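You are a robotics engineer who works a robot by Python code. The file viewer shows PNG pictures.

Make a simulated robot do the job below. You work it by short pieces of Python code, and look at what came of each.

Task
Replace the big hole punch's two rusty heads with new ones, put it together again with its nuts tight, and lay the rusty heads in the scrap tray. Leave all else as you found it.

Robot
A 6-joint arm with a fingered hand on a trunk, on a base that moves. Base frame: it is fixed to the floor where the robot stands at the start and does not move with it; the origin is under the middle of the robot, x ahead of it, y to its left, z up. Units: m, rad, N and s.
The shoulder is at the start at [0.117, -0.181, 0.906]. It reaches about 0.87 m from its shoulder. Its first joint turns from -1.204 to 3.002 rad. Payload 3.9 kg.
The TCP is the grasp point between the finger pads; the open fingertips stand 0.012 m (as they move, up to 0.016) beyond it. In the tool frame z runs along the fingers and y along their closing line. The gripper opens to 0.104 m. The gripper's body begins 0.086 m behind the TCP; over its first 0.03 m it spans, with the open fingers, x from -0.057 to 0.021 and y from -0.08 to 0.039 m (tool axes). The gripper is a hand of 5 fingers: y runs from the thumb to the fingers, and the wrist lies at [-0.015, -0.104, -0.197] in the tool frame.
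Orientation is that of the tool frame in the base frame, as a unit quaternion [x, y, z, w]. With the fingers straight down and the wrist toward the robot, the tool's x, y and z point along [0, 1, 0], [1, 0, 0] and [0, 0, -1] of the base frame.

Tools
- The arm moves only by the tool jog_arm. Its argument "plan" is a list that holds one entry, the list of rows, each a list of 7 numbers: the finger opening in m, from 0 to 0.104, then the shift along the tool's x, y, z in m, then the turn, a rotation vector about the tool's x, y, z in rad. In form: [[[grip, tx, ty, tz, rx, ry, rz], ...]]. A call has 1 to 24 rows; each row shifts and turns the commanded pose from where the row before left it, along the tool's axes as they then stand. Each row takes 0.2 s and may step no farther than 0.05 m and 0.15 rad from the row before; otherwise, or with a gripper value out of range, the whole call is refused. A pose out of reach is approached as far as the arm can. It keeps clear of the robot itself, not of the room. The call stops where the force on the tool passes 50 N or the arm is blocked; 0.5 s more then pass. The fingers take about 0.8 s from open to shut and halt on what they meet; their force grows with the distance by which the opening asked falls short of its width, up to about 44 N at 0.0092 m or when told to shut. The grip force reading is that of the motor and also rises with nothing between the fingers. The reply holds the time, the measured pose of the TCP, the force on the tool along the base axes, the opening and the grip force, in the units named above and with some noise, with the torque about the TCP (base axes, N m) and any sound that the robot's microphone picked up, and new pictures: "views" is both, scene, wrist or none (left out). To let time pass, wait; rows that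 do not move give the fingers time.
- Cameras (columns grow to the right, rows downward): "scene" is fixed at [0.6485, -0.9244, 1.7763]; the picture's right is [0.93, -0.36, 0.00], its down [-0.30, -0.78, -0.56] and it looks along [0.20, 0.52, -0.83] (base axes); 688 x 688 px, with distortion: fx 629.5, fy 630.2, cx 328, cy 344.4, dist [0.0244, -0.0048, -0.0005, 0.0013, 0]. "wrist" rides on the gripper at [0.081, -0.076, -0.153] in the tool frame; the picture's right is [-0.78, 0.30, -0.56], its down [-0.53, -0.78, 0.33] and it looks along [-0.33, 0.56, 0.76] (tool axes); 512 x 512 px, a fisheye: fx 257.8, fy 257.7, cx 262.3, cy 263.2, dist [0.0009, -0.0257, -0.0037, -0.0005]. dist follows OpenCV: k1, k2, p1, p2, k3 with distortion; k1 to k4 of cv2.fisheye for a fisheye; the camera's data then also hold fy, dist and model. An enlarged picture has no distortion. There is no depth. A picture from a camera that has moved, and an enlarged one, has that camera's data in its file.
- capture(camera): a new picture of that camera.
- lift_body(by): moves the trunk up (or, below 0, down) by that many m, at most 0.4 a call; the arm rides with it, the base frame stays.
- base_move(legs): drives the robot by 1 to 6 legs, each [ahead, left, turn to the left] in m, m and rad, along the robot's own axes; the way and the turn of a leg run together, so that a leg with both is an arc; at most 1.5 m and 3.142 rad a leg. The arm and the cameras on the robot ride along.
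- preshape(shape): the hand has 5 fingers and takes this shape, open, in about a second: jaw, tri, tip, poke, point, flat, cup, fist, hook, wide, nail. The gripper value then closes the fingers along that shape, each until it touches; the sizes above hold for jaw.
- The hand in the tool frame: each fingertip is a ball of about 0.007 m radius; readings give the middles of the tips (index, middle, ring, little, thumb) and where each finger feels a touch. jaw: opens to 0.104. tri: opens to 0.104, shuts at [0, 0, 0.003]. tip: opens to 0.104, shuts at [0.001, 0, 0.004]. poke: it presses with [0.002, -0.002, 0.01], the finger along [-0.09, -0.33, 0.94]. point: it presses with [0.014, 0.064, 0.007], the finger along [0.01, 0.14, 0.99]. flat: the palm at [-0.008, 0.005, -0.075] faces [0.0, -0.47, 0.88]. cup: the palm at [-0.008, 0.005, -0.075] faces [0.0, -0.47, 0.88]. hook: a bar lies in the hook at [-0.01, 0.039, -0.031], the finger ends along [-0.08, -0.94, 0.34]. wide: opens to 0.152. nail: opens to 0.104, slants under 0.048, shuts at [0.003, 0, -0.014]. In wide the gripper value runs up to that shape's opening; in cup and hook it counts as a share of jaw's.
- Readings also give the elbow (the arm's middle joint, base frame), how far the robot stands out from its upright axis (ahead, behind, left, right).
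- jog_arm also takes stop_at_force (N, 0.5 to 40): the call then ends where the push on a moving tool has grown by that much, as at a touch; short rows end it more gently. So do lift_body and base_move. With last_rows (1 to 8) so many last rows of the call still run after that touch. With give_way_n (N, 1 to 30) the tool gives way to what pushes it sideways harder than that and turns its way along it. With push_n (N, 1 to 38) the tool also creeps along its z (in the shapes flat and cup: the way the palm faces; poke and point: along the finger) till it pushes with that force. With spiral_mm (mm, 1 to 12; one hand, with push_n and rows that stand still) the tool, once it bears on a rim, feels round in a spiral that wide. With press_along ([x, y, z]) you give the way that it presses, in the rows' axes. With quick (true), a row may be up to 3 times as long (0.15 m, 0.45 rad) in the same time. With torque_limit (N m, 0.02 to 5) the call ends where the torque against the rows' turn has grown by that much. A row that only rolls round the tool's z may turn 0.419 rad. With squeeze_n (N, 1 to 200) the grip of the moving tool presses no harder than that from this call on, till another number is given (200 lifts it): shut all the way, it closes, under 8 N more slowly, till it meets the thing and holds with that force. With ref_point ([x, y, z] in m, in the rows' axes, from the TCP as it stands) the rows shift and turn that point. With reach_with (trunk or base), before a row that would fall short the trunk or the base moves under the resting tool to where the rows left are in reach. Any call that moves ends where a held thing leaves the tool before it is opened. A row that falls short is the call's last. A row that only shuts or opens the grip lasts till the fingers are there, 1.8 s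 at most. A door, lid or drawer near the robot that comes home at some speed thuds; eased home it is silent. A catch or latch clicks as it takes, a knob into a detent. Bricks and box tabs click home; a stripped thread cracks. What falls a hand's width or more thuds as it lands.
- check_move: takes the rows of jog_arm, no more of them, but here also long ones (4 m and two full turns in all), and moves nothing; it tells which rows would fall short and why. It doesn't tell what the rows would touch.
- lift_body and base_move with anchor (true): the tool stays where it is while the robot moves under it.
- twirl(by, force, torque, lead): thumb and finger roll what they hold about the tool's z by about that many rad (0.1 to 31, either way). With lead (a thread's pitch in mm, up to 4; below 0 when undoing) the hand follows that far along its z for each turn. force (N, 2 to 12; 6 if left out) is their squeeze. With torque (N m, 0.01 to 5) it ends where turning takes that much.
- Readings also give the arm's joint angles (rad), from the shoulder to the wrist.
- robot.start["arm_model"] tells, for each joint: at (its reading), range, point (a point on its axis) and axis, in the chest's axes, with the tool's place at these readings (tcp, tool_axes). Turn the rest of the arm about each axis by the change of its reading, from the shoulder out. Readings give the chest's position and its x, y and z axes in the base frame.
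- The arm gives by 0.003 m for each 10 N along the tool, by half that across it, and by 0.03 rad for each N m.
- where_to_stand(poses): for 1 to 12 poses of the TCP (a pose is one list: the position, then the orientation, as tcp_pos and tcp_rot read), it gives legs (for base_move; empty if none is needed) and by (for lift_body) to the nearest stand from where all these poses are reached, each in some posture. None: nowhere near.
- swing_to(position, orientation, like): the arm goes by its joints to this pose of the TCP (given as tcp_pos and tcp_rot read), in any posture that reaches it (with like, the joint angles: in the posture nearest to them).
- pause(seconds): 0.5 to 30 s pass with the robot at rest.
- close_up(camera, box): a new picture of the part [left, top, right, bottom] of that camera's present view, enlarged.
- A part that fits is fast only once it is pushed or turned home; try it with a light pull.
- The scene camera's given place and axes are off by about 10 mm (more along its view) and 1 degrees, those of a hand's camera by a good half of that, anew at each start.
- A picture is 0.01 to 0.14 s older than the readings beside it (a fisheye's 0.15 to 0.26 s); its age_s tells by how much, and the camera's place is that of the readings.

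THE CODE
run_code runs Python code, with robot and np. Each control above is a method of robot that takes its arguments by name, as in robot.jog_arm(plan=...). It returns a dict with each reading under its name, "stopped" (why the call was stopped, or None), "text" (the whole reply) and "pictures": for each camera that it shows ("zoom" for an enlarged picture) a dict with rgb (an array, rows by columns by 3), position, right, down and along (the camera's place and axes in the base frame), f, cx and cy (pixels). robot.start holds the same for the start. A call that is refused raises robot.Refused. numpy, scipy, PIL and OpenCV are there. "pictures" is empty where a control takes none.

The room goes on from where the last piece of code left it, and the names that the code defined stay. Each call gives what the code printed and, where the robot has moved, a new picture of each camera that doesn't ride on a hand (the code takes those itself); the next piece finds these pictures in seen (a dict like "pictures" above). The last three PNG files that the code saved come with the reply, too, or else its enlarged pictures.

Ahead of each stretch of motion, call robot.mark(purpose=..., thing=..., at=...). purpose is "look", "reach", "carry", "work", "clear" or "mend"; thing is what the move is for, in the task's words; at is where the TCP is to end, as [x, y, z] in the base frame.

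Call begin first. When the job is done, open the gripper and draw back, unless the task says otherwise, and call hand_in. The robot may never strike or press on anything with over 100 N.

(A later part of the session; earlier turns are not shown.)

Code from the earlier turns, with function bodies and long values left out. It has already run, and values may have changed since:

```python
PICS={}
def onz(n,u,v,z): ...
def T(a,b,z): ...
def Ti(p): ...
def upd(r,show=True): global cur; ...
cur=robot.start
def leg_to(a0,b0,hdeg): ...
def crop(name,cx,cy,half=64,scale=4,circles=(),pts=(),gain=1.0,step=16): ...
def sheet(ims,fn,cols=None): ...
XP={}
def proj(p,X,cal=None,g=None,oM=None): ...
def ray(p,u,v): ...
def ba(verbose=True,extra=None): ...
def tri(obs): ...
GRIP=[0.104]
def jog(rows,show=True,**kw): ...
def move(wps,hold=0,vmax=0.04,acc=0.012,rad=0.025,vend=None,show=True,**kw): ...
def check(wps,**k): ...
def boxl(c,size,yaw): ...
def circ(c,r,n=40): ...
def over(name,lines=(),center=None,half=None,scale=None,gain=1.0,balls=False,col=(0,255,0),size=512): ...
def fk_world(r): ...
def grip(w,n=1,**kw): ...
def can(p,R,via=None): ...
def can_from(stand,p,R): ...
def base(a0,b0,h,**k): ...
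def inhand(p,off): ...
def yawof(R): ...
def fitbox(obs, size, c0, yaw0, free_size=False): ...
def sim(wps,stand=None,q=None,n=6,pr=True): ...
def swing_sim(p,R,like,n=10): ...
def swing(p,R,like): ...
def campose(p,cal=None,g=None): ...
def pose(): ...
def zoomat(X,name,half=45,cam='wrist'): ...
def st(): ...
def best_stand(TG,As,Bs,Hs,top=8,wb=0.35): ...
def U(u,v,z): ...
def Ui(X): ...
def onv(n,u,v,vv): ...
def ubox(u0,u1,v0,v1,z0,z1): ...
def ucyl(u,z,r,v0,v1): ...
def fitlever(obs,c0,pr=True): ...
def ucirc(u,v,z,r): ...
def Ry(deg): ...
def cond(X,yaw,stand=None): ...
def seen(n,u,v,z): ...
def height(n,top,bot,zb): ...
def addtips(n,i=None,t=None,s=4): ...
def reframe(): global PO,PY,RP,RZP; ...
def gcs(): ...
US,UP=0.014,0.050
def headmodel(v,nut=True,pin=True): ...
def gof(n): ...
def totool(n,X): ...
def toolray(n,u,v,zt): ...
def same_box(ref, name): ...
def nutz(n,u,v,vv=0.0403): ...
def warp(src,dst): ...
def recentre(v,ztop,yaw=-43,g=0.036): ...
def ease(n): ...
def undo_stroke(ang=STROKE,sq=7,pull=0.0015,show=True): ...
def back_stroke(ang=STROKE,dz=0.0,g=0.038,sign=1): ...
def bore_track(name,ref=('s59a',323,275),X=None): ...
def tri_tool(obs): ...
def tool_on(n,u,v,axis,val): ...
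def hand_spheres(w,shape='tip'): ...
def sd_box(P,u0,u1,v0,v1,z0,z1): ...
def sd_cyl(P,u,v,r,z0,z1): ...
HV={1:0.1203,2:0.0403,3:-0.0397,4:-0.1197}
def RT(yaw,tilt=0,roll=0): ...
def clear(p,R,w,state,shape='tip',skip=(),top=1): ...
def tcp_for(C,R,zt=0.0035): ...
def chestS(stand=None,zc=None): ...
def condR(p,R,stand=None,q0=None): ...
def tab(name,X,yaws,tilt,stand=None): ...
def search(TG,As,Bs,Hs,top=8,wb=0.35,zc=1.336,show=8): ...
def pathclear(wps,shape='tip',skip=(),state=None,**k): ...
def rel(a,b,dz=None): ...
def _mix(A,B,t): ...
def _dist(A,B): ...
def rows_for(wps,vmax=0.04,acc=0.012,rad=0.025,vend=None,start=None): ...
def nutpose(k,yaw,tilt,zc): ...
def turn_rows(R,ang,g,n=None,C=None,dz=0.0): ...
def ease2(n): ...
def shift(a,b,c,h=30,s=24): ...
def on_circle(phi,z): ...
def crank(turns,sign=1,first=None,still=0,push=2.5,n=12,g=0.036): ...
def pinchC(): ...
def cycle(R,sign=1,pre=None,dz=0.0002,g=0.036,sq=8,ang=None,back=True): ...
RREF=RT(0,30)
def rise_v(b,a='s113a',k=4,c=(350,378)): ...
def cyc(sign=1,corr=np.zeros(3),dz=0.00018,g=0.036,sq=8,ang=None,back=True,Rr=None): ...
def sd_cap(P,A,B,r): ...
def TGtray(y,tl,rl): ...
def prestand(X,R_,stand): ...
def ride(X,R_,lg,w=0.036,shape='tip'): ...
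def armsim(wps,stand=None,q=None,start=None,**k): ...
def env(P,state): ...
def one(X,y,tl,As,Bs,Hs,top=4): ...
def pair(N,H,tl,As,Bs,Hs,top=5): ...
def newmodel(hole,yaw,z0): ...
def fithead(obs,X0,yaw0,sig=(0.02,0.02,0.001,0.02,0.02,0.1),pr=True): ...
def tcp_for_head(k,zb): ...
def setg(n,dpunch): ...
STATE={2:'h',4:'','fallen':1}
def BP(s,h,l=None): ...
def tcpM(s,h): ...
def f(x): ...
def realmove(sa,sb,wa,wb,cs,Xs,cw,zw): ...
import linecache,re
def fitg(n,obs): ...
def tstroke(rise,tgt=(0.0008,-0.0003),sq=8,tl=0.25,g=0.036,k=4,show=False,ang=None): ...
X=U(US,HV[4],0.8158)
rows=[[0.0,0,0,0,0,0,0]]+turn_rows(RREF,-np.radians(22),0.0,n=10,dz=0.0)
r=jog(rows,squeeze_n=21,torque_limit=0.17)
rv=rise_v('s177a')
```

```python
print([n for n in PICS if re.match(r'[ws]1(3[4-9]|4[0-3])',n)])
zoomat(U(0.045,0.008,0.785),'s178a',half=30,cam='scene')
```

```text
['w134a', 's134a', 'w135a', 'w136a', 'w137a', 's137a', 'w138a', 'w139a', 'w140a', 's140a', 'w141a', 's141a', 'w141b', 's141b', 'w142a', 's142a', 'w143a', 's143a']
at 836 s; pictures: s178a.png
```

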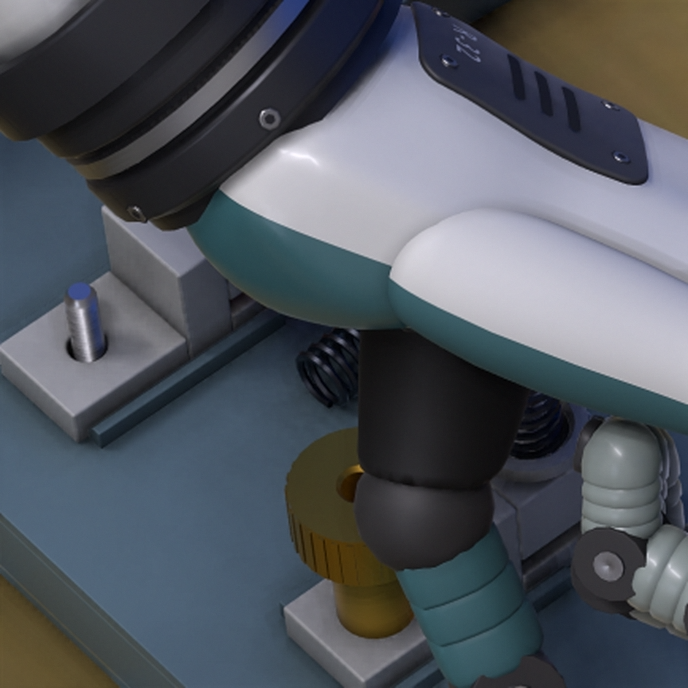

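```python
sheet([over(n,[],gain=1.5,balls=True) for n in ('w137a','w138a','w139a','w140a')]+[over('s140a',[],gain=1.4,center=(344,344),half=256,scale=1),over('s137a',[],gain=1.4,center=(344,344),half=256,scale=1)],'o.png',cols=3)
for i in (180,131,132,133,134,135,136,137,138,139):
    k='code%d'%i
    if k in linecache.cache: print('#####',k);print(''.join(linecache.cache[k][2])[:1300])
```

```text
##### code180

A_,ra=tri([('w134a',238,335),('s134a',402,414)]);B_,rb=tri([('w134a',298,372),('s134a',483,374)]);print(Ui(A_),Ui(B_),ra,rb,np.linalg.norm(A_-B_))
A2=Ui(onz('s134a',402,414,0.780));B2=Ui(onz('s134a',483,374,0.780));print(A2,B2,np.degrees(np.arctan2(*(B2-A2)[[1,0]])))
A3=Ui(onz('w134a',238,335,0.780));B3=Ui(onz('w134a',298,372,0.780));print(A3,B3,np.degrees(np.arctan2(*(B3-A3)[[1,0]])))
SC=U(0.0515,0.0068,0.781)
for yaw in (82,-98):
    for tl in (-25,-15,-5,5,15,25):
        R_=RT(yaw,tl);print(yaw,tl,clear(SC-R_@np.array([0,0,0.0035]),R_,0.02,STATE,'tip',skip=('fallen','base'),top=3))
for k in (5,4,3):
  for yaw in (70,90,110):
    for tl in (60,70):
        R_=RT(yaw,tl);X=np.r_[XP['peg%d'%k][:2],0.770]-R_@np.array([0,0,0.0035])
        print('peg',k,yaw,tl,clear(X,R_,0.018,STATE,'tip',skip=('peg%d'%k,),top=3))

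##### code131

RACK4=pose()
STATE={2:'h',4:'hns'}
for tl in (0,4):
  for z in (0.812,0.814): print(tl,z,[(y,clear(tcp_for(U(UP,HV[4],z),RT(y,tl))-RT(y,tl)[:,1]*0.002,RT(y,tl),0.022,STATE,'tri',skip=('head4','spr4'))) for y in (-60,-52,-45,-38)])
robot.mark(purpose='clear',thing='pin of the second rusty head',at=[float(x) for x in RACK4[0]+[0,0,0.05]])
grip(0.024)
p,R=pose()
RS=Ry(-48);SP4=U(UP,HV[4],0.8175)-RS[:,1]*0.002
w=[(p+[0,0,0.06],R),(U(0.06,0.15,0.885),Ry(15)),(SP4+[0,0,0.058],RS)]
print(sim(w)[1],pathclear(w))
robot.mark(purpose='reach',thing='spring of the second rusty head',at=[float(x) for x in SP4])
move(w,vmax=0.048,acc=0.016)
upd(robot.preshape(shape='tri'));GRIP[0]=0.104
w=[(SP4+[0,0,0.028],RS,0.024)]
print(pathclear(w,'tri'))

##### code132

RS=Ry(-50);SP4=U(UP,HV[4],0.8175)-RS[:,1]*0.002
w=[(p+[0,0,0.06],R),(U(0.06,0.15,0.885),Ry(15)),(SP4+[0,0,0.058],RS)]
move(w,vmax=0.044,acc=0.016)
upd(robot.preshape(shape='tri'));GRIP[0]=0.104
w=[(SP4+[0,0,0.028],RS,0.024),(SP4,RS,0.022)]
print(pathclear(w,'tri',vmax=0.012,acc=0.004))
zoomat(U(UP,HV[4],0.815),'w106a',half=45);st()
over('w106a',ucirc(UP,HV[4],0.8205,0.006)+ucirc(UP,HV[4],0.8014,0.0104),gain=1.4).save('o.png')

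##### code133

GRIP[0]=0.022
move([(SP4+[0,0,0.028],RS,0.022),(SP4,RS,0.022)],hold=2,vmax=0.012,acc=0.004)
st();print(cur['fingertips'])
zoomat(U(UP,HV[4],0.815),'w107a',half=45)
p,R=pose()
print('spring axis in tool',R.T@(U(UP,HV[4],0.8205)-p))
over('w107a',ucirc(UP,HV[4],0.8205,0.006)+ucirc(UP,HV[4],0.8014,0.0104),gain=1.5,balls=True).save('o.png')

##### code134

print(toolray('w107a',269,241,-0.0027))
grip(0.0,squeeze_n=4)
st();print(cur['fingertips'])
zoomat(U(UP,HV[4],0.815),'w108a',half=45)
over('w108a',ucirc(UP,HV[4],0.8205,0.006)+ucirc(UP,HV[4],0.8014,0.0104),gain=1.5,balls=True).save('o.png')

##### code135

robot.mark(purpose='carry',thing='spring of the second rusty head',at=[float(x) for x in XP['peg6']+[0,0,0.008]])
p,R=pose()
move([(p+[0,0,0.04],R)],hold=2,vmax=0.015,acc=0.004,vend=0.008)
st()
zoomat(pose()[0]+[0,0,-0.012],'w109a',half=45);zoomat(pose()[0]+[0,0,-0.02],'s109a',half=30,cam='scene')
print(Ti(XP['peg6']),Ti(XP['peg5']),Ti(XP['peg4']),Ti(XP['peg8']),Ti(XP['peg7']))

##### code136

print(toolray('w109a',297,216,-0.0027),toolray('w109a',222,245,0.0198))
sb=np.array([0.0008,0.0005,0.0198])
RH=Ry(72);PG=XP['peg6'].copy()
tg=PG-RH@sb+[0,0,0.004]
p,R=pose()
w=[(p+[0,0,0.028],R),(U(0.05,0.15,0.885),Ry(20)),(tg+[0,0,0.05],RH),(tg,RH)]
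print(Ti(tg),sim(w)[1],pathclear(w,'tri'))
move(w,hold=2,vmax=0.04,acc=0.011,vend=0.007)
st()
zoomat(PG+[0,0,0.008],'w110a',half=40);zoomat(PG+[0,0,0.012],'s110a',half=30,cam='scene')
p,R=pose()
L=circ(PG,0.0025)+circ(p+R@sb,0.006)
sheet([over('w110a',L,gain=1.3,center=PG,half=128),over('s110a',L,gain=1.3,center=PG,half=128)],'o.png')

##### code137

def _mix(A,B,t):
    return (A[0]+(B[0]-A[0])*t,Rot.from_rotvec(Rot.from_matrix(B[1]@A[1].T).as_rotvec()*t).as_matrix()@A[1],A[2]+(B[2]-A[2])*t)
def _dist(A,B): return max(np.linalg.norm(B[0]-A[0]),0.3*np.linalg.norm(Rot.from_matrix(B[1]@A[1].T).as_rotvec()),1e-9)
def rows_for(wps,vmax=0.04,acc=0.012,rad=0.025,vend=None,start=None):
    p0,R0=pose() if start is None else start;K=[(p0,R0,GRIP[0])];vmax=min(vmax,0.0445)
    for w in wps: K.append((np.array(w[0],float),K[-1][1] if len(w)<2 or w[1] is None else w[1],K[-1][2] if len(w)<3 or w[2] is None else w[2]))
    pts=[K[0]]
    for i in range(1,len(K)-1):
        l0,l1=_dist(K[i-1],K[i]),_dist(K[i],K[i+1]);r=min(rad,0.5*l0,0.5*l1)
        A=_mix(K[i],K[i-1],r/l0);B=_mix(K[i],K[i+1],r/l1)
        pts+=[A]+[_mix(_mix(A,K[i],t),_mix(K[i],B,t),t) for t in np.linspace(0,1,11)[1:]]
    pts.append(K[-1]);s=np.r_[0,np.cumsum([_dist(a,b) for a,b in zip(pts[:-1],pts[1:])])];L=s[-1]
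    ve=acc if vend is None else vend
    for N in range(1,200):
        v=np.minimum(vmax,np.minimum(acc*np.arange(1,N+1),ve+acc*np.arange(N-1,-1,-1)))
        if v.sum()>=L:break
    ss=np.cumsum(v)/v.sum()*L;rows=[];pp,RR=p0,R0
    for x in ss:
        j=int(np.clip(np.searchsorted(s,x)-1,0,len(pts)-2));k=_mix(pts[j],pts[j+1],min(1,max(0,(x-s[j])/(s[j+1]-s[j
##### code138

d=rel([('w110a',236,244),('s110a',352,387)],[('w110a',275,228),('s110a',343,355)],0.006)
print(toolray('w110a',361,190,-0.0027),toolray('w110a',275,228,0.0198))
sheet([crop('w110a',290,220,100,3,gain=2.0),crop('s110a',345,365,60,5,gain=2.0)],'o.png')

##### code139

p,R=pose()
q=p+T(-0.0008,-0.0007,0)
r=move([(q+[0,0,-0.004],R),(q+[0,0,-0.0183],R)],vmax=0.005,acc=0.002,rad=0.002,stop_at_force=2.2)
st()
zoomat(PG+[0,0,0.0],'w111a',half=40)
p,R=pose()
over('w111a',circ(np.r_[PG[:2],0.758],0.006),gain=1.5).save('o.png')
at 836 s; pictures: o.png
```

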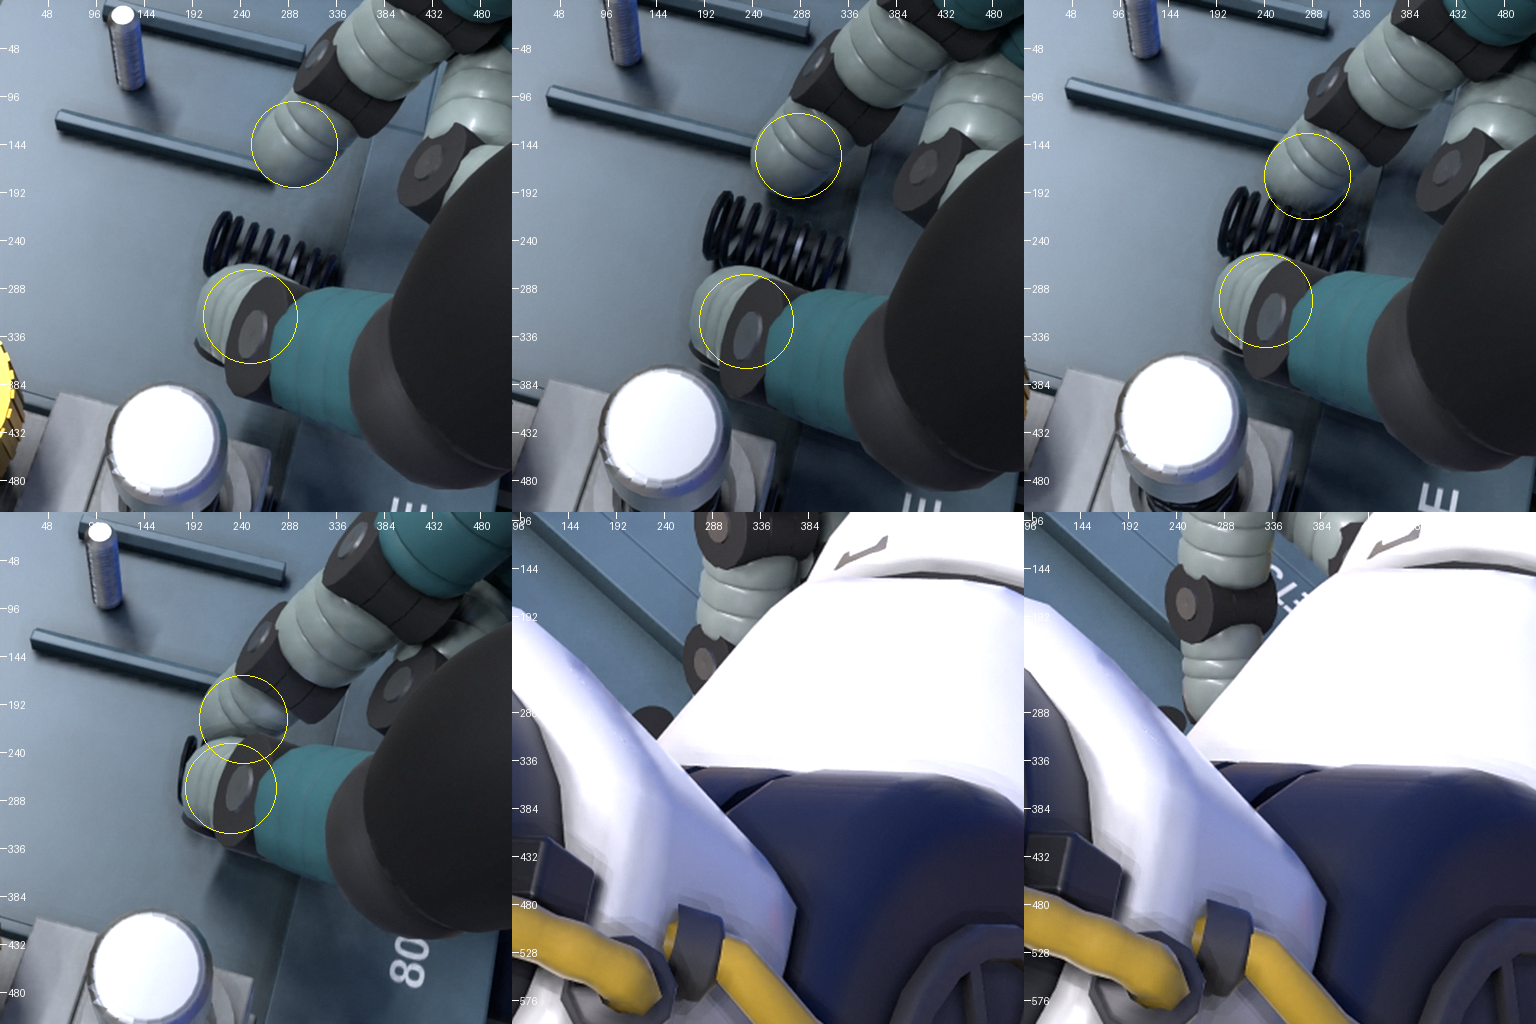

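```python
STATE.update({4:'hn'})
ST_=dict(STATE);ST_[4]='hns'
PINC=np.array([0,0,0.0035])   # pinch centre in tool; pin tip 0.0375 beyond it
def pinpose(tip,yaw,tilt,t0):
    """TCP pose for a pin picked at hand tilt t0, its tip at tip"""
    R_=RT(yaw,tilt);ax=RT(yaw,t0).T@np.array([0,0,-1.]);return tip-R_@(PINC+ax*0.0365),R_
print('seat 4 with leaned hand')
for t0 in (0,-10,-15,-20):
    print(t0,[(y,)+clear(*pinpose(U(UP,HV[4],0.7885),y,t0,t0),0.022,ST_,'tip',skip=('spr4',))[:2] for y in range(-90,130,20)])
print('rack')
for t0 in (0,-10,-15,-20):
    print(t0,[(y,)+clear(*pinpose(np.r_[XP['hole4'][:2],0.7605],y,t0,t0),0.026,ST_,'tip',skip=('rackpin4',))[:2] for y in range(-90,130,20)])
```

```text
seat 4 with leaned hand
0 [(-90, 8.4, 'upR'), (-70, 12.9, 'upR'), (-50, 10.6, 'nut4'), (-30, 5.7, 'nut4'), (-10, 3.1, 'nut4'), (10, 2.9, 'nut4'), (30, 5.0, 'nut4'), (50, 6.6, 'upR'), (70, 13.6, 'upR'), (90, 17.2, 'head4'), (110, 16.5, 'nut4')]
-10 [(-90, 2.7, 'upR'), (-70, 5.3, 'upR'), (-50, 8.6, 'upR'), (-30, 5.7, 'nut4'), (-10, 3.1, 'nut4'), (10, 2.9, 'nut4'), (30, 5.0, 'nut4'), (50, 8.5, 'upR'), (70, 15.2, 'nut4'), (90, 17.3, 'head4'), (110, 16.4, 'nut4')]
-15 [(-90, 0.3, 'upR'), (-70, 1.5, 'upR'), (-50, 4.0, 'upR'), (-30, 5.6, 'nut4'), (-10, 3.1, 'nut4'), (10, 2.9, 'nut4'), (30, 4.7, 'upR'), (50, 9.5, 'nut4'), (70, 15.2, 'nut4'), (90, 17.3, 'head4'), (110, 16.3, 'nut4')]
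-20 [(-90, -1.8, 'upR'), (-70, -2.1, 'upR'), (-50, -0.1, 'upR'), (-30, 5.6, 'nut4'), (-10, 3.1, 'nut4'), (10, 2.9, 'nut4'), (30, 4.2, 'upR'), (50, 9.6, 'nut4'), (70, 15.3, 'nut4'), (90, 17.3, 'head4'), (110, 16.3, 'nut4')]
rack
0 [(-90, 2.7, 'rack'), (-70, 2.7, 'rack'), (-50, 2.8, 'rack'), (-30, 4.5, 'rack'), (-10, 5.9, 'rack'), (10, 5.9, 'rack'), (30, 4.5, 'rack'), (50, 2.8, 'rack'), (70, 2.7, 'rack'), (90, 2.7, 'rack'), (110, 2.7, 'rack')]
-10 [(-90, 2.7, 'rack'), (-70, 2.7, 'rack'), (-50, 2.9, 'rack'), (-30, 4.5, 'rack'), (-10, 5.9, 'rack'), (10, 5.9, 'rack'), (30, 4.5, 'rack'), (50, 2.8, 'rack'), (70, 2.7, 'rack'), (90, 2.7, 'rack'), (110, 2.7, 'rack')]
-15 [(-90, 2.7, 'rack'), (-70, 2.7, 'rack'), (-50, 2.9, 'rack'), (-30, 4.6, 'rack'), (-10, 5.9, 'rack'), (10, 5.9, 'rack'), (30, 4.5, 'rack'), (50, 2.8, 'rack'), (70, 2.7, 'rack'), (90, 2.7, 'rack'), (110, 2.7, 'rack')]
-20 [(-90, 2.7, 'rack'), (-70, 2.7, 'rack'), (-50, 2.9, 'rack'), (-30, 4.6, 'rack'), (-10, 5.9, 'rack'), (10, 5.9, 'rack'), (30, 4.5, 'rack'), (50, 2.8, 'rack'), (70, 2.7, 'rack'), (90, 2.7, 'rack'), (110, 2.7, 'rack')]
at 836 s; pictures: none, as the robot has not moved
```

```python
t0=-20
ST2={2:'h',4:'hns'}
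VS=0.0078
def skew(tipu,tipz,slope,yaw=90,v=VS): return pinpose(U(tipu,v,tipz),yaw,90-slope+t0,t0)
for yaw in (84,90,96):
  print('yaw',yaw)
  for tipu,tipz,sl in ((0.036,0.7795,15),(0.036,0.7795,20),(0.036,0.7795,25),(0.048,0.779,20),(0.055,0.778,20),(0.054,0.778,35),(0.053,0.778,55),(0.052,0.778,75),(0.05,0.778,90),(0.036,0.778,90)):
    print('  ',tipu,sl,clear(*skew(tipu,tipz,sl,yaw),0.014,ST2,'tip',top=3))
TG={}
for nm,a_ in (('in',(0.036,0.7795,20)),('in_up',(0.02,0.86,40)),('mid',(0.053,0.778,55)),('up',(0.04,0.778,90)),('up2',(0.04,0.85,90))):
    p_,R_=skew(*a_);TG[nm]=(p_,[(90,90-a_[2]+t0)])
TG['seat']=(U(UP,HV[4],0.827),[(y,t0) for y in (50,60,70,80,90,100,110)]);TG['seatup']=(U(UP,HV[4],0.88),[(y,t0) for y in (50,60,70,80,90,100,110)])
search(TG,[0.05,0.1,0.15,0.2,0.25],np.arange(-0.5,0.15,0.06),[-15,0,15,30,45,60],top=8)
```

```text
yaw 84
   0.036 15 [(0.6, 'head2', 'index'), (4.4, 'rail2', 'index'), (5.9, 'stud2', 'index')]
   0.036 20 [(3.6, 'head2', 'index'), (5.2, 'stud2', 'index'), (7.4, 'rail2', 'index')]
   0.036 25 [(4.3, 'stud2', 'index'), (6.5, 'head2', 'index'), (10.3, 'rail2', 'index')]
   0.048 20 [(-4.1, 'stud2', 'index'), (3.1, 'head2', 'index'), (6.9, 'rail2', 'index')]
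   0.055 20 [(-5.5, 'stud2', 'index'), (-3.2, 'head2', 'index'), (5.9, 'rail2', 'index')]
   0.054 35 [(-4.5, 'head2', 'index'), (4.9, 'stud2', 'index'), (6.7, 'nut3', 'thumb')]
   0.053 55 [(2.9, 'head2', 'index'), (9.9, 'nut3', 'thumb'), (17.7, 'stud2', 'index')]
   0.052 75 [(6.0, 'head2', 'index'), (9.4, 'pin3', 'thumb'), (14.3, 'spr3', 'thumb')]
   0.05 90 [(6.2, 'pin3', 'thumb'), (7.3, 'head2', 'index'), (11.5, 'spr3', 'thumb')]
   0.036 90 [(8.2, 'pin3', 'thumb'), (9.5, 'head2', 'index'), (13.2, 'spr3', 'thumb')]
yaw 90
   0.036 15 [(2.1, 'head2', 'index'), (4.7, 'rail2', 'index'), (7.4, 'base', 'index')]
   0.036 20 [(4.7, 'head2', 'index'), (7.6, 'rail2', 'index'), (9.2, 'stud2', 'index')]
   0.036 25 [(7.4, 'head2', 'index'), (8.3, 'stud2', 'index'), (10.4, 'rail2', 'index')]
   0.048 20 [(0.6, 'stud2', 'index'), (4.3, 'head2', 'index'), (7.0, 'rail2', 'index')]
   0.055 20 [(-3.2, 'stud2', 'index'), (0.4, 'head2', 'index'), (3.9, 'nut3', 'thumb')]
   0.054 35 [(-1.5, 'head2', 'index'), (1.8, 'nut3', 'thumb'), (5.4, 'stud2', 'index')]
   0.053 55 [(3.8, 'head2', 'index'), (8.6, 'nut3', 'thumb'), (16.9, 'head3', 'thumb')]
   0.052 75 [(6.7, 'head2', 'index'), (7.7, 'pin3', 'thumb'), (12.8, 'spr3', 'thumb')]
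   0.05 90 [(7.2, 'head2', 'index'), (7.2, 'pin3', 'thumb'), (12.2, 'spr3', 'thumb')]
   0.036 90 [(7.7, 'pin3', 'thumb'), (10.0, 'head2', 'index'), (12.8, 'spr3', 'thumb')]
yaw 96
   0.036 15 [(4.8, 'head2', 'index'), (6.2, 'rail2', 'index'), (7.4, 'base', 'index')]
   0.036 20 [(6.7, 'head2', 'index'), (8.6, 'rail2', 'index'), (9.6, 'nut3', 'thumb')]
   0.036 25 [(8.1, 'nut3', 'thumb'), (9.0, 'head2', 'index'), (11.2, 'rail2', 'index')]
   0.048 20 [(1.5, 'nut3', 'thumb'), (5.4, 'stud2', 'index'), (6.3, 'head2', 'index')]
   0.055 20 [(-1.9, 'nut3', 'thumb'), (1.6, 'stud2', 'index'), (4.1, 'head2', 'index')]
   0.054 35 [(-2.6, 'nut3', 'thumb'), (1.7, 'head2', 'index'), (7.1, 'stud2', 'index')]
   0.053 55 [(5.2, 'head2', 'index'), (7.8, 'nut3', 'thumb'), (13.1, 'pin3', 'thumb')]
   0.052 75 [(6.5, 'pin3', 'thumb'), (7.7, 'head2', 'index'), (11.7, 'spr3', 'thumb')]
   0.05 90 [(7.3, 'head2', 'index'), (8.6, 'pin3', 'thumb'), (13.2, 'spr3', 'thumb')]
   0.036 90 [(7.7, 'pin3', 'thumb'), (10.1, 'head2', 'index'), (12.8, 'spr3', 'thumb')]
[ 0.25 -0.26 15.  ] {'in': (0.055, (90, 50)), 'in_up': (0.065, (90, 30)), 'up': (0.069, (90, -20)), 'seat': (0.071, (50, -20)), 'seatup': (0.071, (50, -20)), 'up2': (0.084, (90, -20)), 'mid': (0.089, (90, 15))}
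[ 0.2  -0.32 30.  ] {'in': (0.051, (90, 50)), 'seatup': (0.058, (70, -20)), 'seat': (0.062, (50, -20)), 'up': (0.064, (90, -20)), 'in_up': (0.066, (90, 30)), 'up2': (0.076, (90, -20)), 'mid': (0.081, (90, 15))}
[ 0.15 -0.44 45.  ] {'in': (0.047, (90, 50)), 'up': (0.053, (90, -20)), 'seatup': (0.054, (80, -20)), 'seat': (0.058, (60, -20)), 'up2': (0.068, (90, -20)), 'in_up': (0.075, (90, 30)), 'mid': (0.079, (90, 15))}
[ 0.25 -0.2  15.  ] {'in': (0.041, (90, 50)), 'seat': (0.058, (50, -20)), 'in_up': (0.058, (90, 30)), 'seatup': (0.06, (50, -20)), 'up': (0.06, (90, -20)), 'up2': (0.076, (90, -20)), 'mid': (0.084, (90, 15))}
[ 0.15 -0.38 45.  ] {'in': (0.036, (90, 50)), 'seatup': (0.045, (90, -20)), 'seat': (0.052, (60, -20)), 'up': (0.053, (90, -20)), 'up2': (0.063, (90, -20)), 'in_up': (0.064, (90, 30)), 'mid': (0.067, (90, 15))}
[ 0.2  -0.26 30.  ] {'in': (0.036, (90, 50)), 'seatup': (0.049, (70, -20)), 'seat': (0.054, (50, -20)), 'in_up': (0.056, (90, 30)), 'up': (0.058, (90, -20)), 'up2': (0.068, (90, -20)), 'mid': (0.07, (90, 15))}
[ 0.25 -0.26 30.  ] {'in': (0.036, (90, 50)), 'in_up': (0.043, (90, 30)), 'seat': (0.054, (70, -20)), 'seatup': (0.054, (110, -20)), 'mid': (0.065, (90, 15)), 'up2': (0.069, (90, -20)), 'up': (0.073, (90, -20))}
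[ 0.2  -0.38 45.  ] {'in': (0.031, (90, 50)), 'seatup': (0.051, (110, -20)), 'seat': (0.053, (80, -20)), 'in_up': (0.058, (90, 30)), 'up2': (0.065, (90, -20)), 'mid': (0.068, (90, 15)), 'up': (0.069, (90, -20))}
at 836 s; pictures: none, as the robot has not moved
```

```python
STn={2:'h',4:'hn','fallen':1}
print('seat4 tri',[(y,)+clear(U(UP,HV[4],0.8175)-Ry(y)[:,1]*0.001,Ry(y),0.020,STn,'tri',skip=('head4',))[:2] for y in range(-90,130,15)])
P6=np.r_[XP['peg6'][:2],0.7765]
print('peg6 tri',[(y,)+clear(P6,Ry(y),0.022,STn,'tri',skip=('peg6','sprpeg6'))[:2] for y in range(-90,130,15)])
H4_=np.r_[XP['hole4'][:2],0.80]
TG={'peg6':(P6,[(y,0) for y in (30,45,60,72)]),'peg6up':(P6+[0,0,0.09],[(y,0) for y in (30,45,60,72)]),
'seat':(U(UP,HV[4],0.8175),[(y,0) for y in (-60,-50)]),'seatup':(U(UP,HV[4],0.885),[(y,0) for y in (-60,-50)]),
'rack':(H4_,[(y,-20) for y in (70,80,90,100)]),'rackup':(H4_+[0,0,0.07],[(y,-20) for y in (70,80,90,100)])}
search(TG,[0.15,0.18,0.21,0.24],np.arange(-0.1,0.2,0.04),[0,10,20,30],top=8)
for s in [(0.21,0.058,10)]:
    for y in (30,45,60,72,85,100): print(y,np.round(condR(P6,Ry(y),s)[:2],3),np.round(condR(P6+[0,0,.09],Ry(y),s)[:2],3),'rack',np.round(condR(H4_,RT(y,-20),s)[:2],3),np.round(condR(H4_+[0,0,0.07],RT(y,-20),s)[:2],3))
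```

```text
seat4 tri [(-90, 0.9, 'upR'), (-75, 4.5, 'upR'), (-60, 5.3, 'upR'), (-45, 5.9, 'nut4'), (-30, 0.9, 'nut4'), (-15, -2.8, 'nut4'), (0, -4.0, 'nut4'), (15, -3.4, 'nut4'), (30, -0.3, 'nut4'), (45, 1.9, 'upR'), (60, 6.3, 'upR'), (75, 13.7, 'upR'), (90, 12.2, 'nut4'), (105, 7.2, 'nut4'), (120, 2.5, 'nut4')]
peg6 tri [(-90, -2.9, 'nutpeg7'), (-75, -5.5, 'nutpeg7'), (-60, -2.9, 'nutpeg7'), (-45, 4.4, 'nutpeg7'), (-30, 7.2, 'board'), (-15, 7.2, 'board'), (0, 7.2, 'board'), (15, 7.2, 'board'), (30, 7.2, 'board'), (45, 7.2, 'board'), (60, 6.2, 'nutpeg7'), (75, 0.7, 'nutpeg7'), (90, -1.5, 'nutpeg7'), (105, 0.6, 'nutpeg7'), (120, 6.0, 'nutpeg7')]
[ 0.24  0.1  10.  ] {'seat': (0.061, (-60, 0)), 'rack': (0.065, (70, -20)), 'seatup': (0.066, (-60, 0)), 'peg6': (0.079, (72, 0)), 'rackup': (0.083, (70, -20)), 'peg6up': (0.088, (72, 0))}
[ 0.21  0.02 20.  ] {'seatup': (0.052, (-60, 0)), 'rack': (0.056, (70, -20)), 'seat': (0.074, (-60, 0)), 'peg6': (0.075, (72, 0)), 'rackup': (0.084, (70, -20)), 'peg6up': (0.084, (72, 0))}
[ 0.21  0.06 20.  ] {'seatup': (0.049, (-60, 0)), 'rack': (0.062, (70, -20)), 'seat': (0.064, (-60, 0)), 'rackup': (0.087, (70, -20)), 'peg6up': (0.087, (72, 0)), 'peg6': (0.094, (72, 0))}
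[ 0.21  0.1  20.  ] {'seatup': (0.047, (-60, 0)), 'seat': (0.05, (-60, 0)), 'rack': (0.065, (70, -20)), 'peg6up': (0.084, (72, 0)), 'rackup': (0.088, (70, -20)), 'peg6': (0.091, (72, 0))}
[ 0.21 -0.02 20.  ] {'peg6up': (0.044, (72, 0)), 'rack': (0.045, (70, -20)), 'peg6': (0.045, (72, 0)), 'seatup': (0.056, (-60, 0)), 'rackup': (0.078, (70, -20)), 'seat': (0.082, (-60, 0))}
[ 0.24  0.06 10.  ] {'peg6': (0.044, (72, 0)), 'peg6up': (0.044, (72, 0)), 'rack': (0.061, (70, -20)), 'rackup': (0.063, (80, -20)), 'seatup': (0.073, (-60, 0)), 'seat': (0.077, (-60, 0))}
[ 0.21  0.1  10.  ] {'rack': (0.038, (70, -20)), 'seat': (0.043, (-50, 0)), 'seatup': (0.063, (-60, 0)), 'rackup': (0.073, (70, -20)), 'peg6': (0.094, (72, 0)), 'peg6up': (0.095, (72, 0))}
[ 0.24  0.14 20.  ] {'seatup': (0.038, (-60, 0)), 'seat': (0.042, (-60, 0)), 'peg6up': (0.076, (30, 0)), 'rack': (0.08, (70, -20)), 'peg6': (0.085, (72, 0)), 'rackup': (0.097, (70, -20))}
30 [ 0.093 -0.141] [ 0.093 -0.179] rack [ 0.093 -0.048] [ 0.102 -0.084]
45 [ 0.097 -0.052] [ 0.093 -0.072] rack [0.082 0.047] [0.1   0.015]
60 [0.099 0.03 ] [0.094 0.025] rack [0.058 0.12 ] [0.086 0.097]
72 [0.101 0.086] [0.096 0.087] rack [0.024 0.128] [0.067 0.112]
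85 [0.098 0.133] [0.1   0.137] rack [-0.025  0.119] [0.04  0.109]
100 [0.085 0.172] [0.106 0.172] rack [-0.051  0.098] [-0.033  0.089]
at 836 s; pictures: none, as the robot has not moved
```

```python
R2=(0.235,0.11,10)
for y in (55,60,65): print(y,np.round(condR(P6,Ry(y),R2)[:2],3),np.round(condR(P6+[0,0,.09],Ry(y),R2)[:2],3),clear(P6,Ry(y),0.021,STn,'tri',skip=('peg6','sprpeg6')))
for y in (-60,-52): print(y,np.round(condR(U(UP,HV[4],0.8175),Ry(y),R2)[:2],3),np.round(condR(U(UP,HV[4],0.885),Ry(y),R2)[:2],3))
R6=Ry(62);ph,Rh=prestand(P6+[0,0,0.10],R6,R2);p,R=pose()
w=[(p+[0,0,0.075],R,0.036),(T(0.71,-0.40,0.90),RT(5,15),0.036),(ph,Rh,0.036)]
GRIP[0]=0.036
print(Ti(ph));armsim(w);print(pathclear(w));check(w)
lg=leg_to(*R2);print(lg,ride(ph,Rh,lg,0.104,'tri'));GRIP[0]=0.0
```

```text
55 [0.095 0.096] [0.085 0.126] (7.2, 'board', 'index')
60 [0.096 0.121] [0.086 0.156] (6.4, 'nutpeg7', 'thumb')
65 [0.097 0.145] [0.087 0.182] (4.4, 'nutpeg7', 'thumb')
-60 [0.054 0.822] [0.064 0.901]
-52 [0.054 0.832] [0.062 0.918]
[ 0.661  -0.184   0.8765]
rows 19 sheet 0.351 sv 0.077 body 0.18 dq 0.13 lowest joint 0.965 [ 0.07  0.15  0.    1.91  0.64 -1.52 -0.77]
(19, (2.5, 'nut4', 'thumb'))
19 every row is in reach
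fingertips at the last pose, as now bent (base frame): [[0.686, 0.068, 0.871], [0.695, 0.051, 0.933], [0.712, 0.05, 0.941], [0.724, 0.05, 0.946], [0.688, 0.035, 0.872]]
[0.09605561342656026, 0.24521645445508053, -0.170467074800567] (((21.1, 'upL', 'thumb'), np.float64(0.205)), np.float64(0.235))
at 836 s; pictures: scene
```

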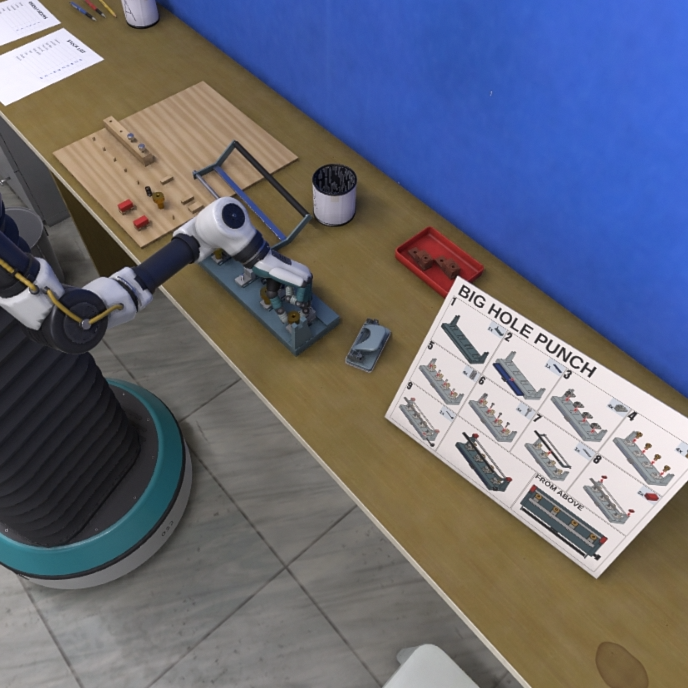

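```python
ph,Rh=prestand(P6+[0,0,0.108],R6,R2)
robot.mark(purpose='clear',thing='nut of the fourth head',at=[float(x) for x in pose()[0]+[0,0,0.075]])
r=grip(0.037)
p,R=pose()
w=[(p+[0,0,0.075],R,0.037),(T(0.71,-0.40,0.90),RT(5,15),0.037),(ph,Rh,0.037)]
robot.mark(purpose='reach',thing='spring of the fourth head',at=[float(x) for x in P6])
r=move(w,vmax=0.044,acc=0.012)
upd(robot.preshape(shape='tri'),False);GRIP[0]=0.104
r=base(*R2)
zoomat(U(US,HV[4],0.825),'s179a',half=30,cam='scene');print(rise_v('s179a'))
zoomat(P6,'w179a',half=45);zoomat(P6,'s179b',half=30,cam='scene');st()
L=circ(np.r_[P6[:2],0.7795],0.006)
sheet([over('w179a',L,gain=1.3),over('s179b',L,center=(344,344),half=256,scale=1)],'o.png')
```

```text
t 837.4 stopped None | tcp [ 0.8271 -0.2453  0.8134] tab [ 0.6939 -0.5127  0.8134] yaw -32.6 z [-0.107 -0.482 -0.87 ] | F [-1.3, -0.3, -1.1] T [-0.02, -0.04, 0.01] | grip 0.037 0.0 | q [0.01, 0.356, 0.0, 1.389, -0.463, -1.36, 0.836]
   > mean force: [0.44, -0.27, -0.14]
   > joints allow a turn about the tool's z of: [1.396, -2.443]
t 841.4 stopped None | tcp [0.6838 0.0525 0.8825] tab [ 0.6607 -0.1838  0.8825] yaw 72.1 z [ 0.    -0.002 -1.   ] | F [-0.3, -0.4, 0.4] T [0.0, -0.02, -0.02] | grip 0.0367 0.1 | q [0.073, 0.154, 0.0, 1.925, 0.637, -1.539, -0.761]
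   > joints allow a turn about the tool's z of: [0.349, -0.873]
t 845.0 stopped None | tcp [0.6373 0.2322 0.8833] tab [0.6783 0.001  0.8833] yaw 62.0 z [ 0.  0. -1.] | F [0.3, -0.1, -0.2] T [0.04, -0.01, 0.0] | grip 0.0981 0.0 | q [0.073, 0.155, 0.0, 1.927, 0.639, -1.538, -0.759]
stand [0.2344 0.1161] 10.1
(np.float64(-0.04196913605164335), np.float64(0.3789143907769603), 0.9829128384590149)
pose [0.679  0.0017 0.883 ] yaw 62.04 z [-0.001  -0.0007 -1.    ] d [-0.9  1.3 -2.1] tips [[0.0086, 0.0596, 0.0034], [0.0011, -0.0588, 0.0003]]
at 845 s; pictures: scene, w179a.png, s179b.png, o.png
```

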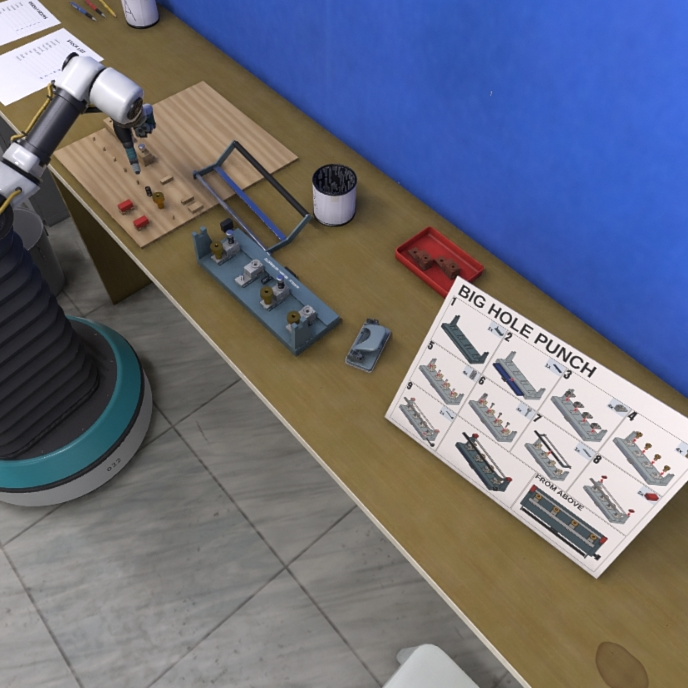

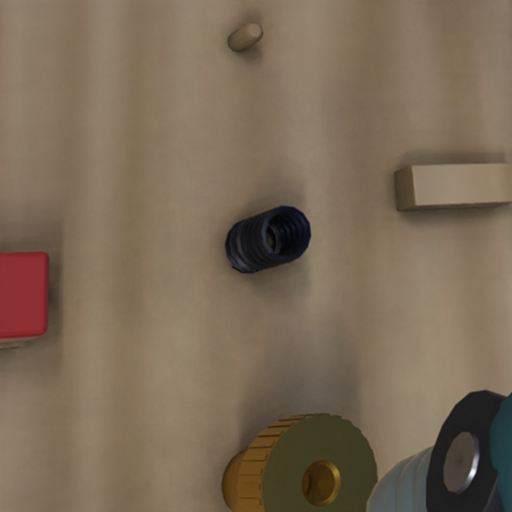

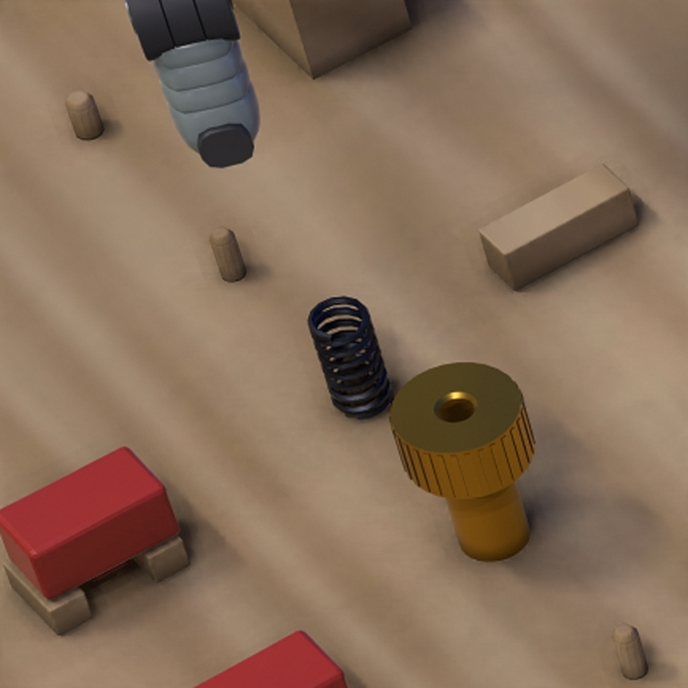

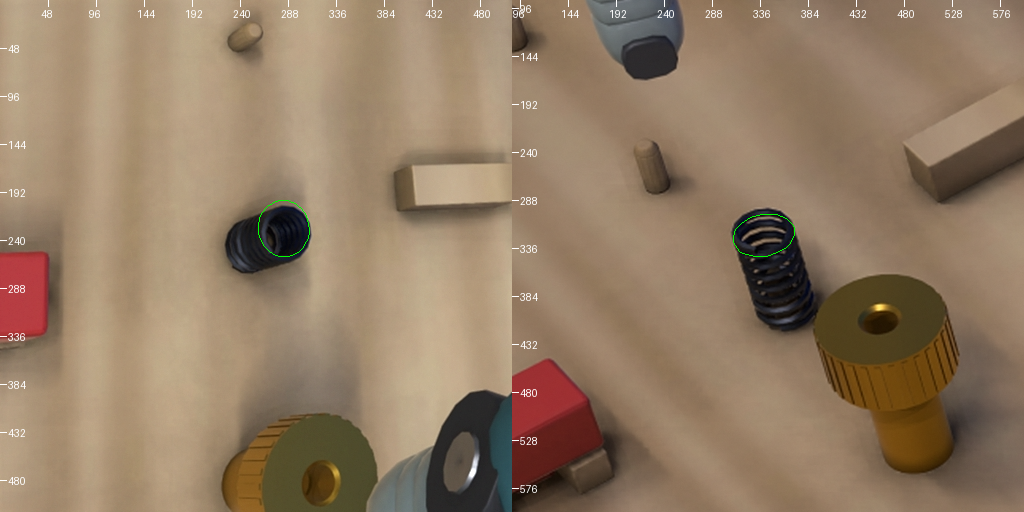

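```python
Xs_=onz('w179a',285,231.5,0.7795);print(Ti(Xs_).round(4),Ti(onz('s179b',339,318,0.7795)).round(4),Ti(P6).round(4))
G6=np.r_[Xs_[:2],0.7765]-R6[:,1]*0.001
GRIP[0]=0.021
r=move([(G6+[0,0,0.05],R6,0.021),(G6+[0,0,0.019],R6,0.021)],hold=2,vmax=0.016,acc=0.004,squeeze_n=8);st();print(cur['fingertips'])
zoomat(P6+[0,0,0.008],'w180a',half=45);zoomat(P6+[0,0,0.01],'s180a',half=30,cam='scene')
p,R=pose();L=circ(np.r_[(p+R[:,1]*0.001)[:2],0.7795],0.006)
sheet([over('w180a',L,gain=1.3,balls=True),over('s180a',L,center=(344,344),half=256,scale=1,balls=True)],'o.png')
```

```text
[ 0.679  -0.0003  0.7795] [0.6793 0.0017 0.7795] [0.6787 0.0005 0.7765]
t 847.2 stopped None | tcp [0.6383 0.2285 0.795 ] tab [ 0.678  -0.0029  0.795 ] yaw 62.0 z [-0.    -0.002 -1.   ] | F [-0.2, 0.5, -0.1] T [-0.02, 0.01, 0.03] | grip 0.0198 0.0 | q [0.052, 0.129, 0.0, 1.674, 0.635, -1.318, -0.925]
   > mean force: [0.19, 0.0, -0.29]
   > joints allow a turn about the tool's z of: [0.349, -1.571]
pose [ 0.6783 -0.0021  0.7955] yaw 62.07 z [-0.0006 -0.0011 -1.    ] d [-1.3  2.1 -0. ] tips [[0.0088, 0.0174, 0.0045], [-0.0009, -0.0192, 0.0038]]
[[0.0088, 0.0174, 0.0045], [-0.0089, 0.0184, 0.0036], [-0.0248, -0.0063, -0.0545], [-0.0366, -0.0084, -0.0619], [-0.0009, -0.0192, 0.0038]]
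at 847 s; pictures: scene, w180a.png, s180a.png, o.png
```

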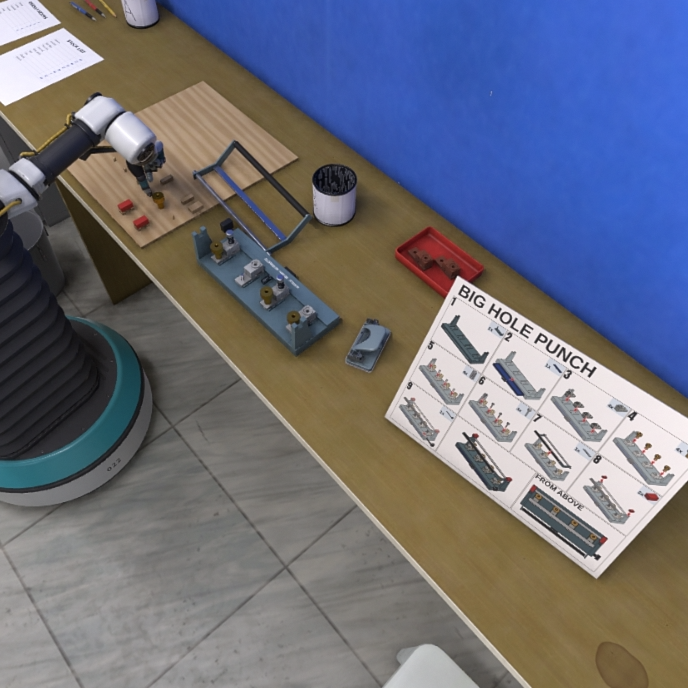

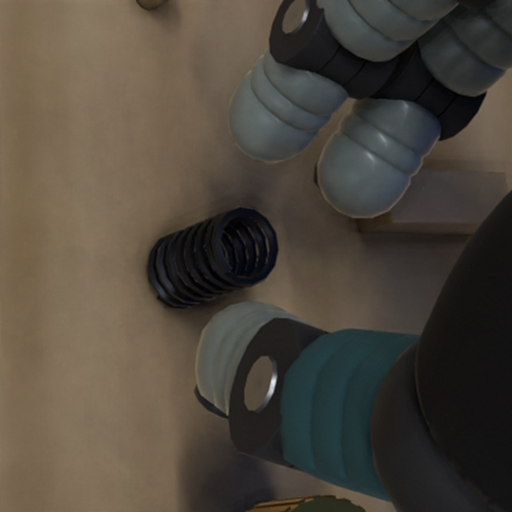

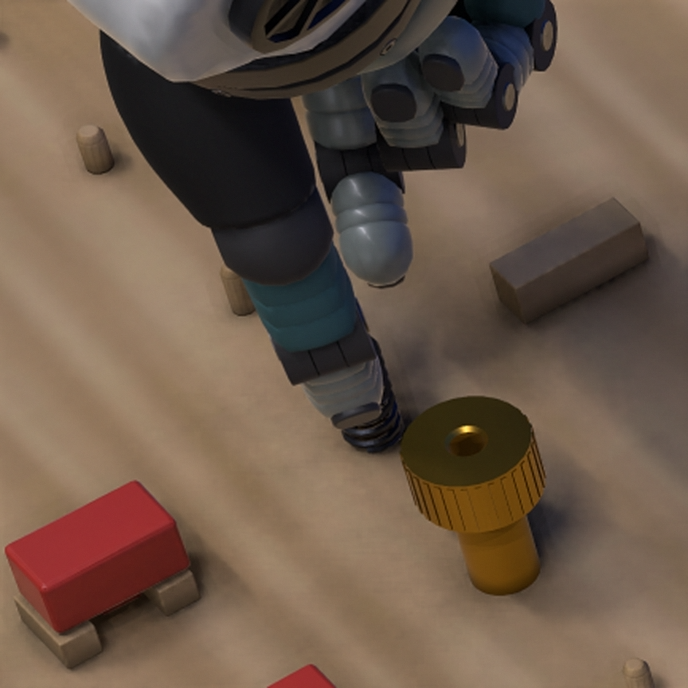

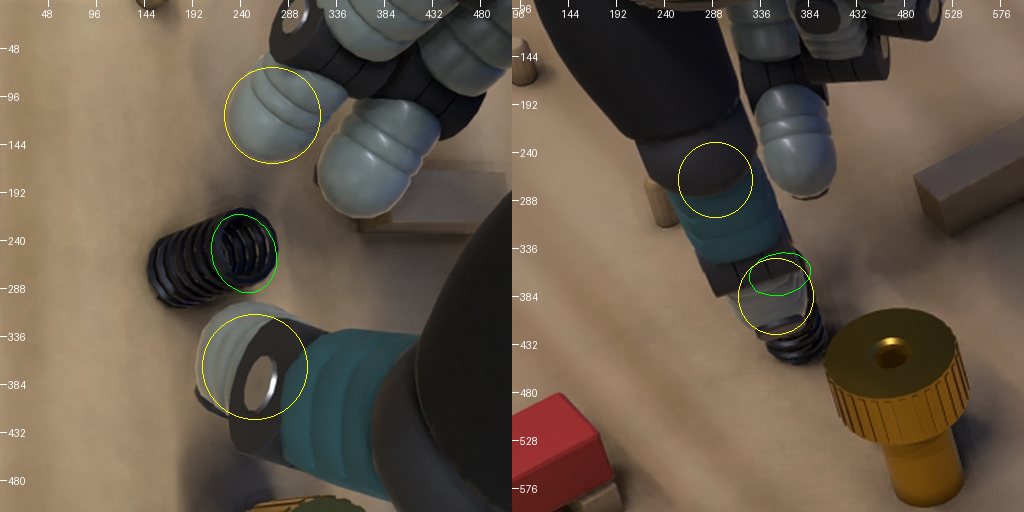

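```python
Xs_=onz('w180a',245,246.5,0.7795);G6=np.r_[Xs_[:2],0.7762]-R6[:,1]*0.001
r=move([(G6+[0,0,0.011],R6,0.021),(G6,R6,0.021)],hold=2,vmax=0.006,acc=0.003,stop_at_force=3.5);st()
zoomat(P6,'w181a',half=45)
p,R=pose();L=circ(np.r_[(p+R[:,1]*0.001)[:2],0.7795],0.006)
over('w181a',L,gain=1.5,balls=True).save('o.png')
```

```text
t 848.8 stopped None | tcp [0.6386 0.2295 0.7781] tab [ 0.6786 -0.002   0.7781] yaw 62.0 z [ 0.  0. -1.] | F [0.8, -0.2, 0.1] T [-0.03, 0.03, 0.0] | grip 0.0197 0.0 | q [0.058, 0.119, 0.0, 1.607, 0.635, -1.271, -0.963]
   > mean force: [0.16, 0.15, -0.24]
   > joints allow a turn about the tool's z of: [0.349, -2.094]
pose [ 0.6798 -0.0012  0.7778] yaw 62.00 z [ 0.0001 -0.0017 -1.    ] d [-1.9  1.5 -2.9] tips [[0.0088, 0.0174, 0.0045], [-0.0009, -0.0192, 0.0038]]
at 849 s; pictures: scene, w181a.png, o.png
```

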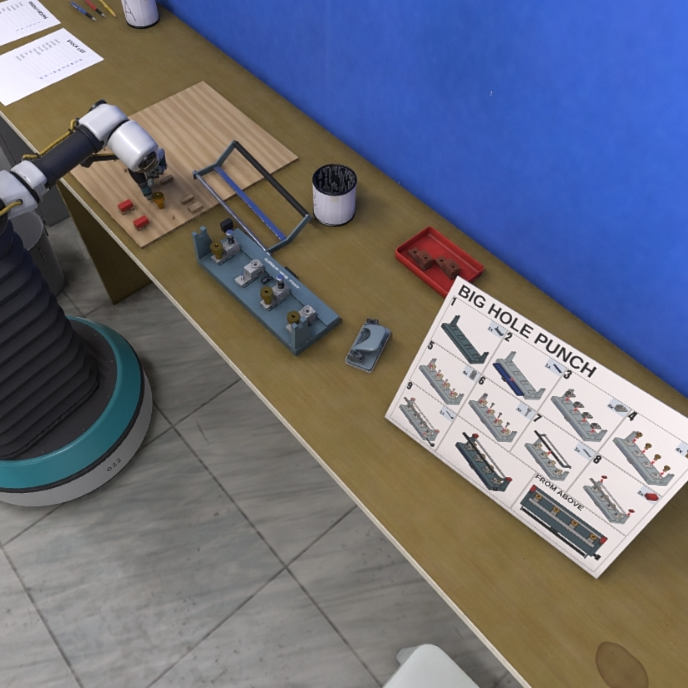

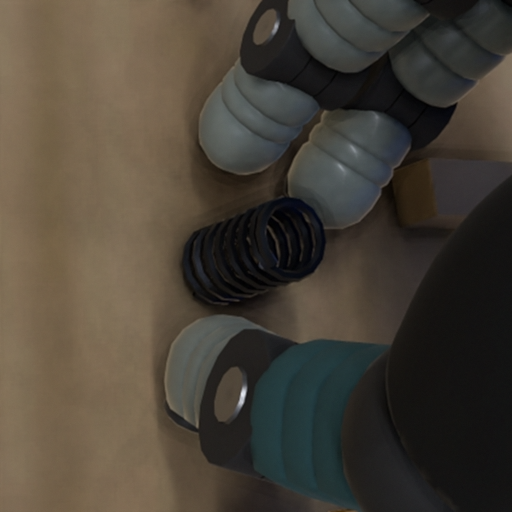

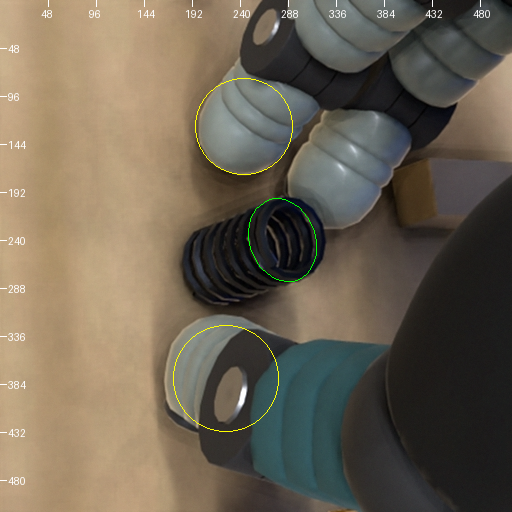

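```python
r=grip(0.0,squeeze_n=4);print(cur['fingertips'])
zoomat(P6,'w182a',half=45)
R4=Ry(-53);SB=np.array([0.0,0.001,0.018])
tg=U(0.0492,-0.1188,0.8014+0.005)-R4@SB
robot.mark(purpose='carry',thing='spring of the fourth head',at=[float(x) for x in tg-[0,0,0.008]])
p,R=pose()
w=[(p+[0,0,0.095],R),(U(0.04,0.15,0.89),Ry(10)),(tg+[0,0,0.055],R4),(tg,R4)]
print(pathclear([(a,b,0.011) for a,b in w],'tri',skip=('sprpeg6','peg6')));armsim(w)
over('w182a',L,gain=1.5,balls=True).save('o.png')
```

```text
t 850.0 stopped None | tcp [0.6386 0.2294 0.778 ] tab [ 0.6785 -0.0021  0.778 ] yaw 62.0 z [ 0.  0. -1.] | F [0.6, -0.3, 0.4] T [0.01, -0.02, -0.01] | grip 0.0034 4.3 | q [0.058, 0.119, 0.0, 1.607, 0.635, -1.271, -0.963]
   > mean force: [0.12, 0.17, 0.3]
   > touch: [[0.0055, 0.0037, 0.0045], [-0.005, 0.0062, 0.004], -, -, [-0.0001, -0.0043, 0.0034]]
   > joints allow a turn about the tool's z of: [0.349, -2.094]
[[0.009, 0.0068, 0.0041], [-0.0093, 0.0107, 0.0045], [-0.025, -0.0076, -0.0581], [-0.0363, -0.0081, -0.0639], [-0.0004, -0.0095, 0.0033]]
(21, (-1.3, 'nut4', 'thumb'))
rows 21 sheet 0.314 sv 0.054 body 0.16 dq 0.19 lowest joint 0.943 [ 0.25  0.74  0.    0.82  0.26 -0.77  0.87]
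at 850 s; pictures: scene, w182a.png, o.png
```

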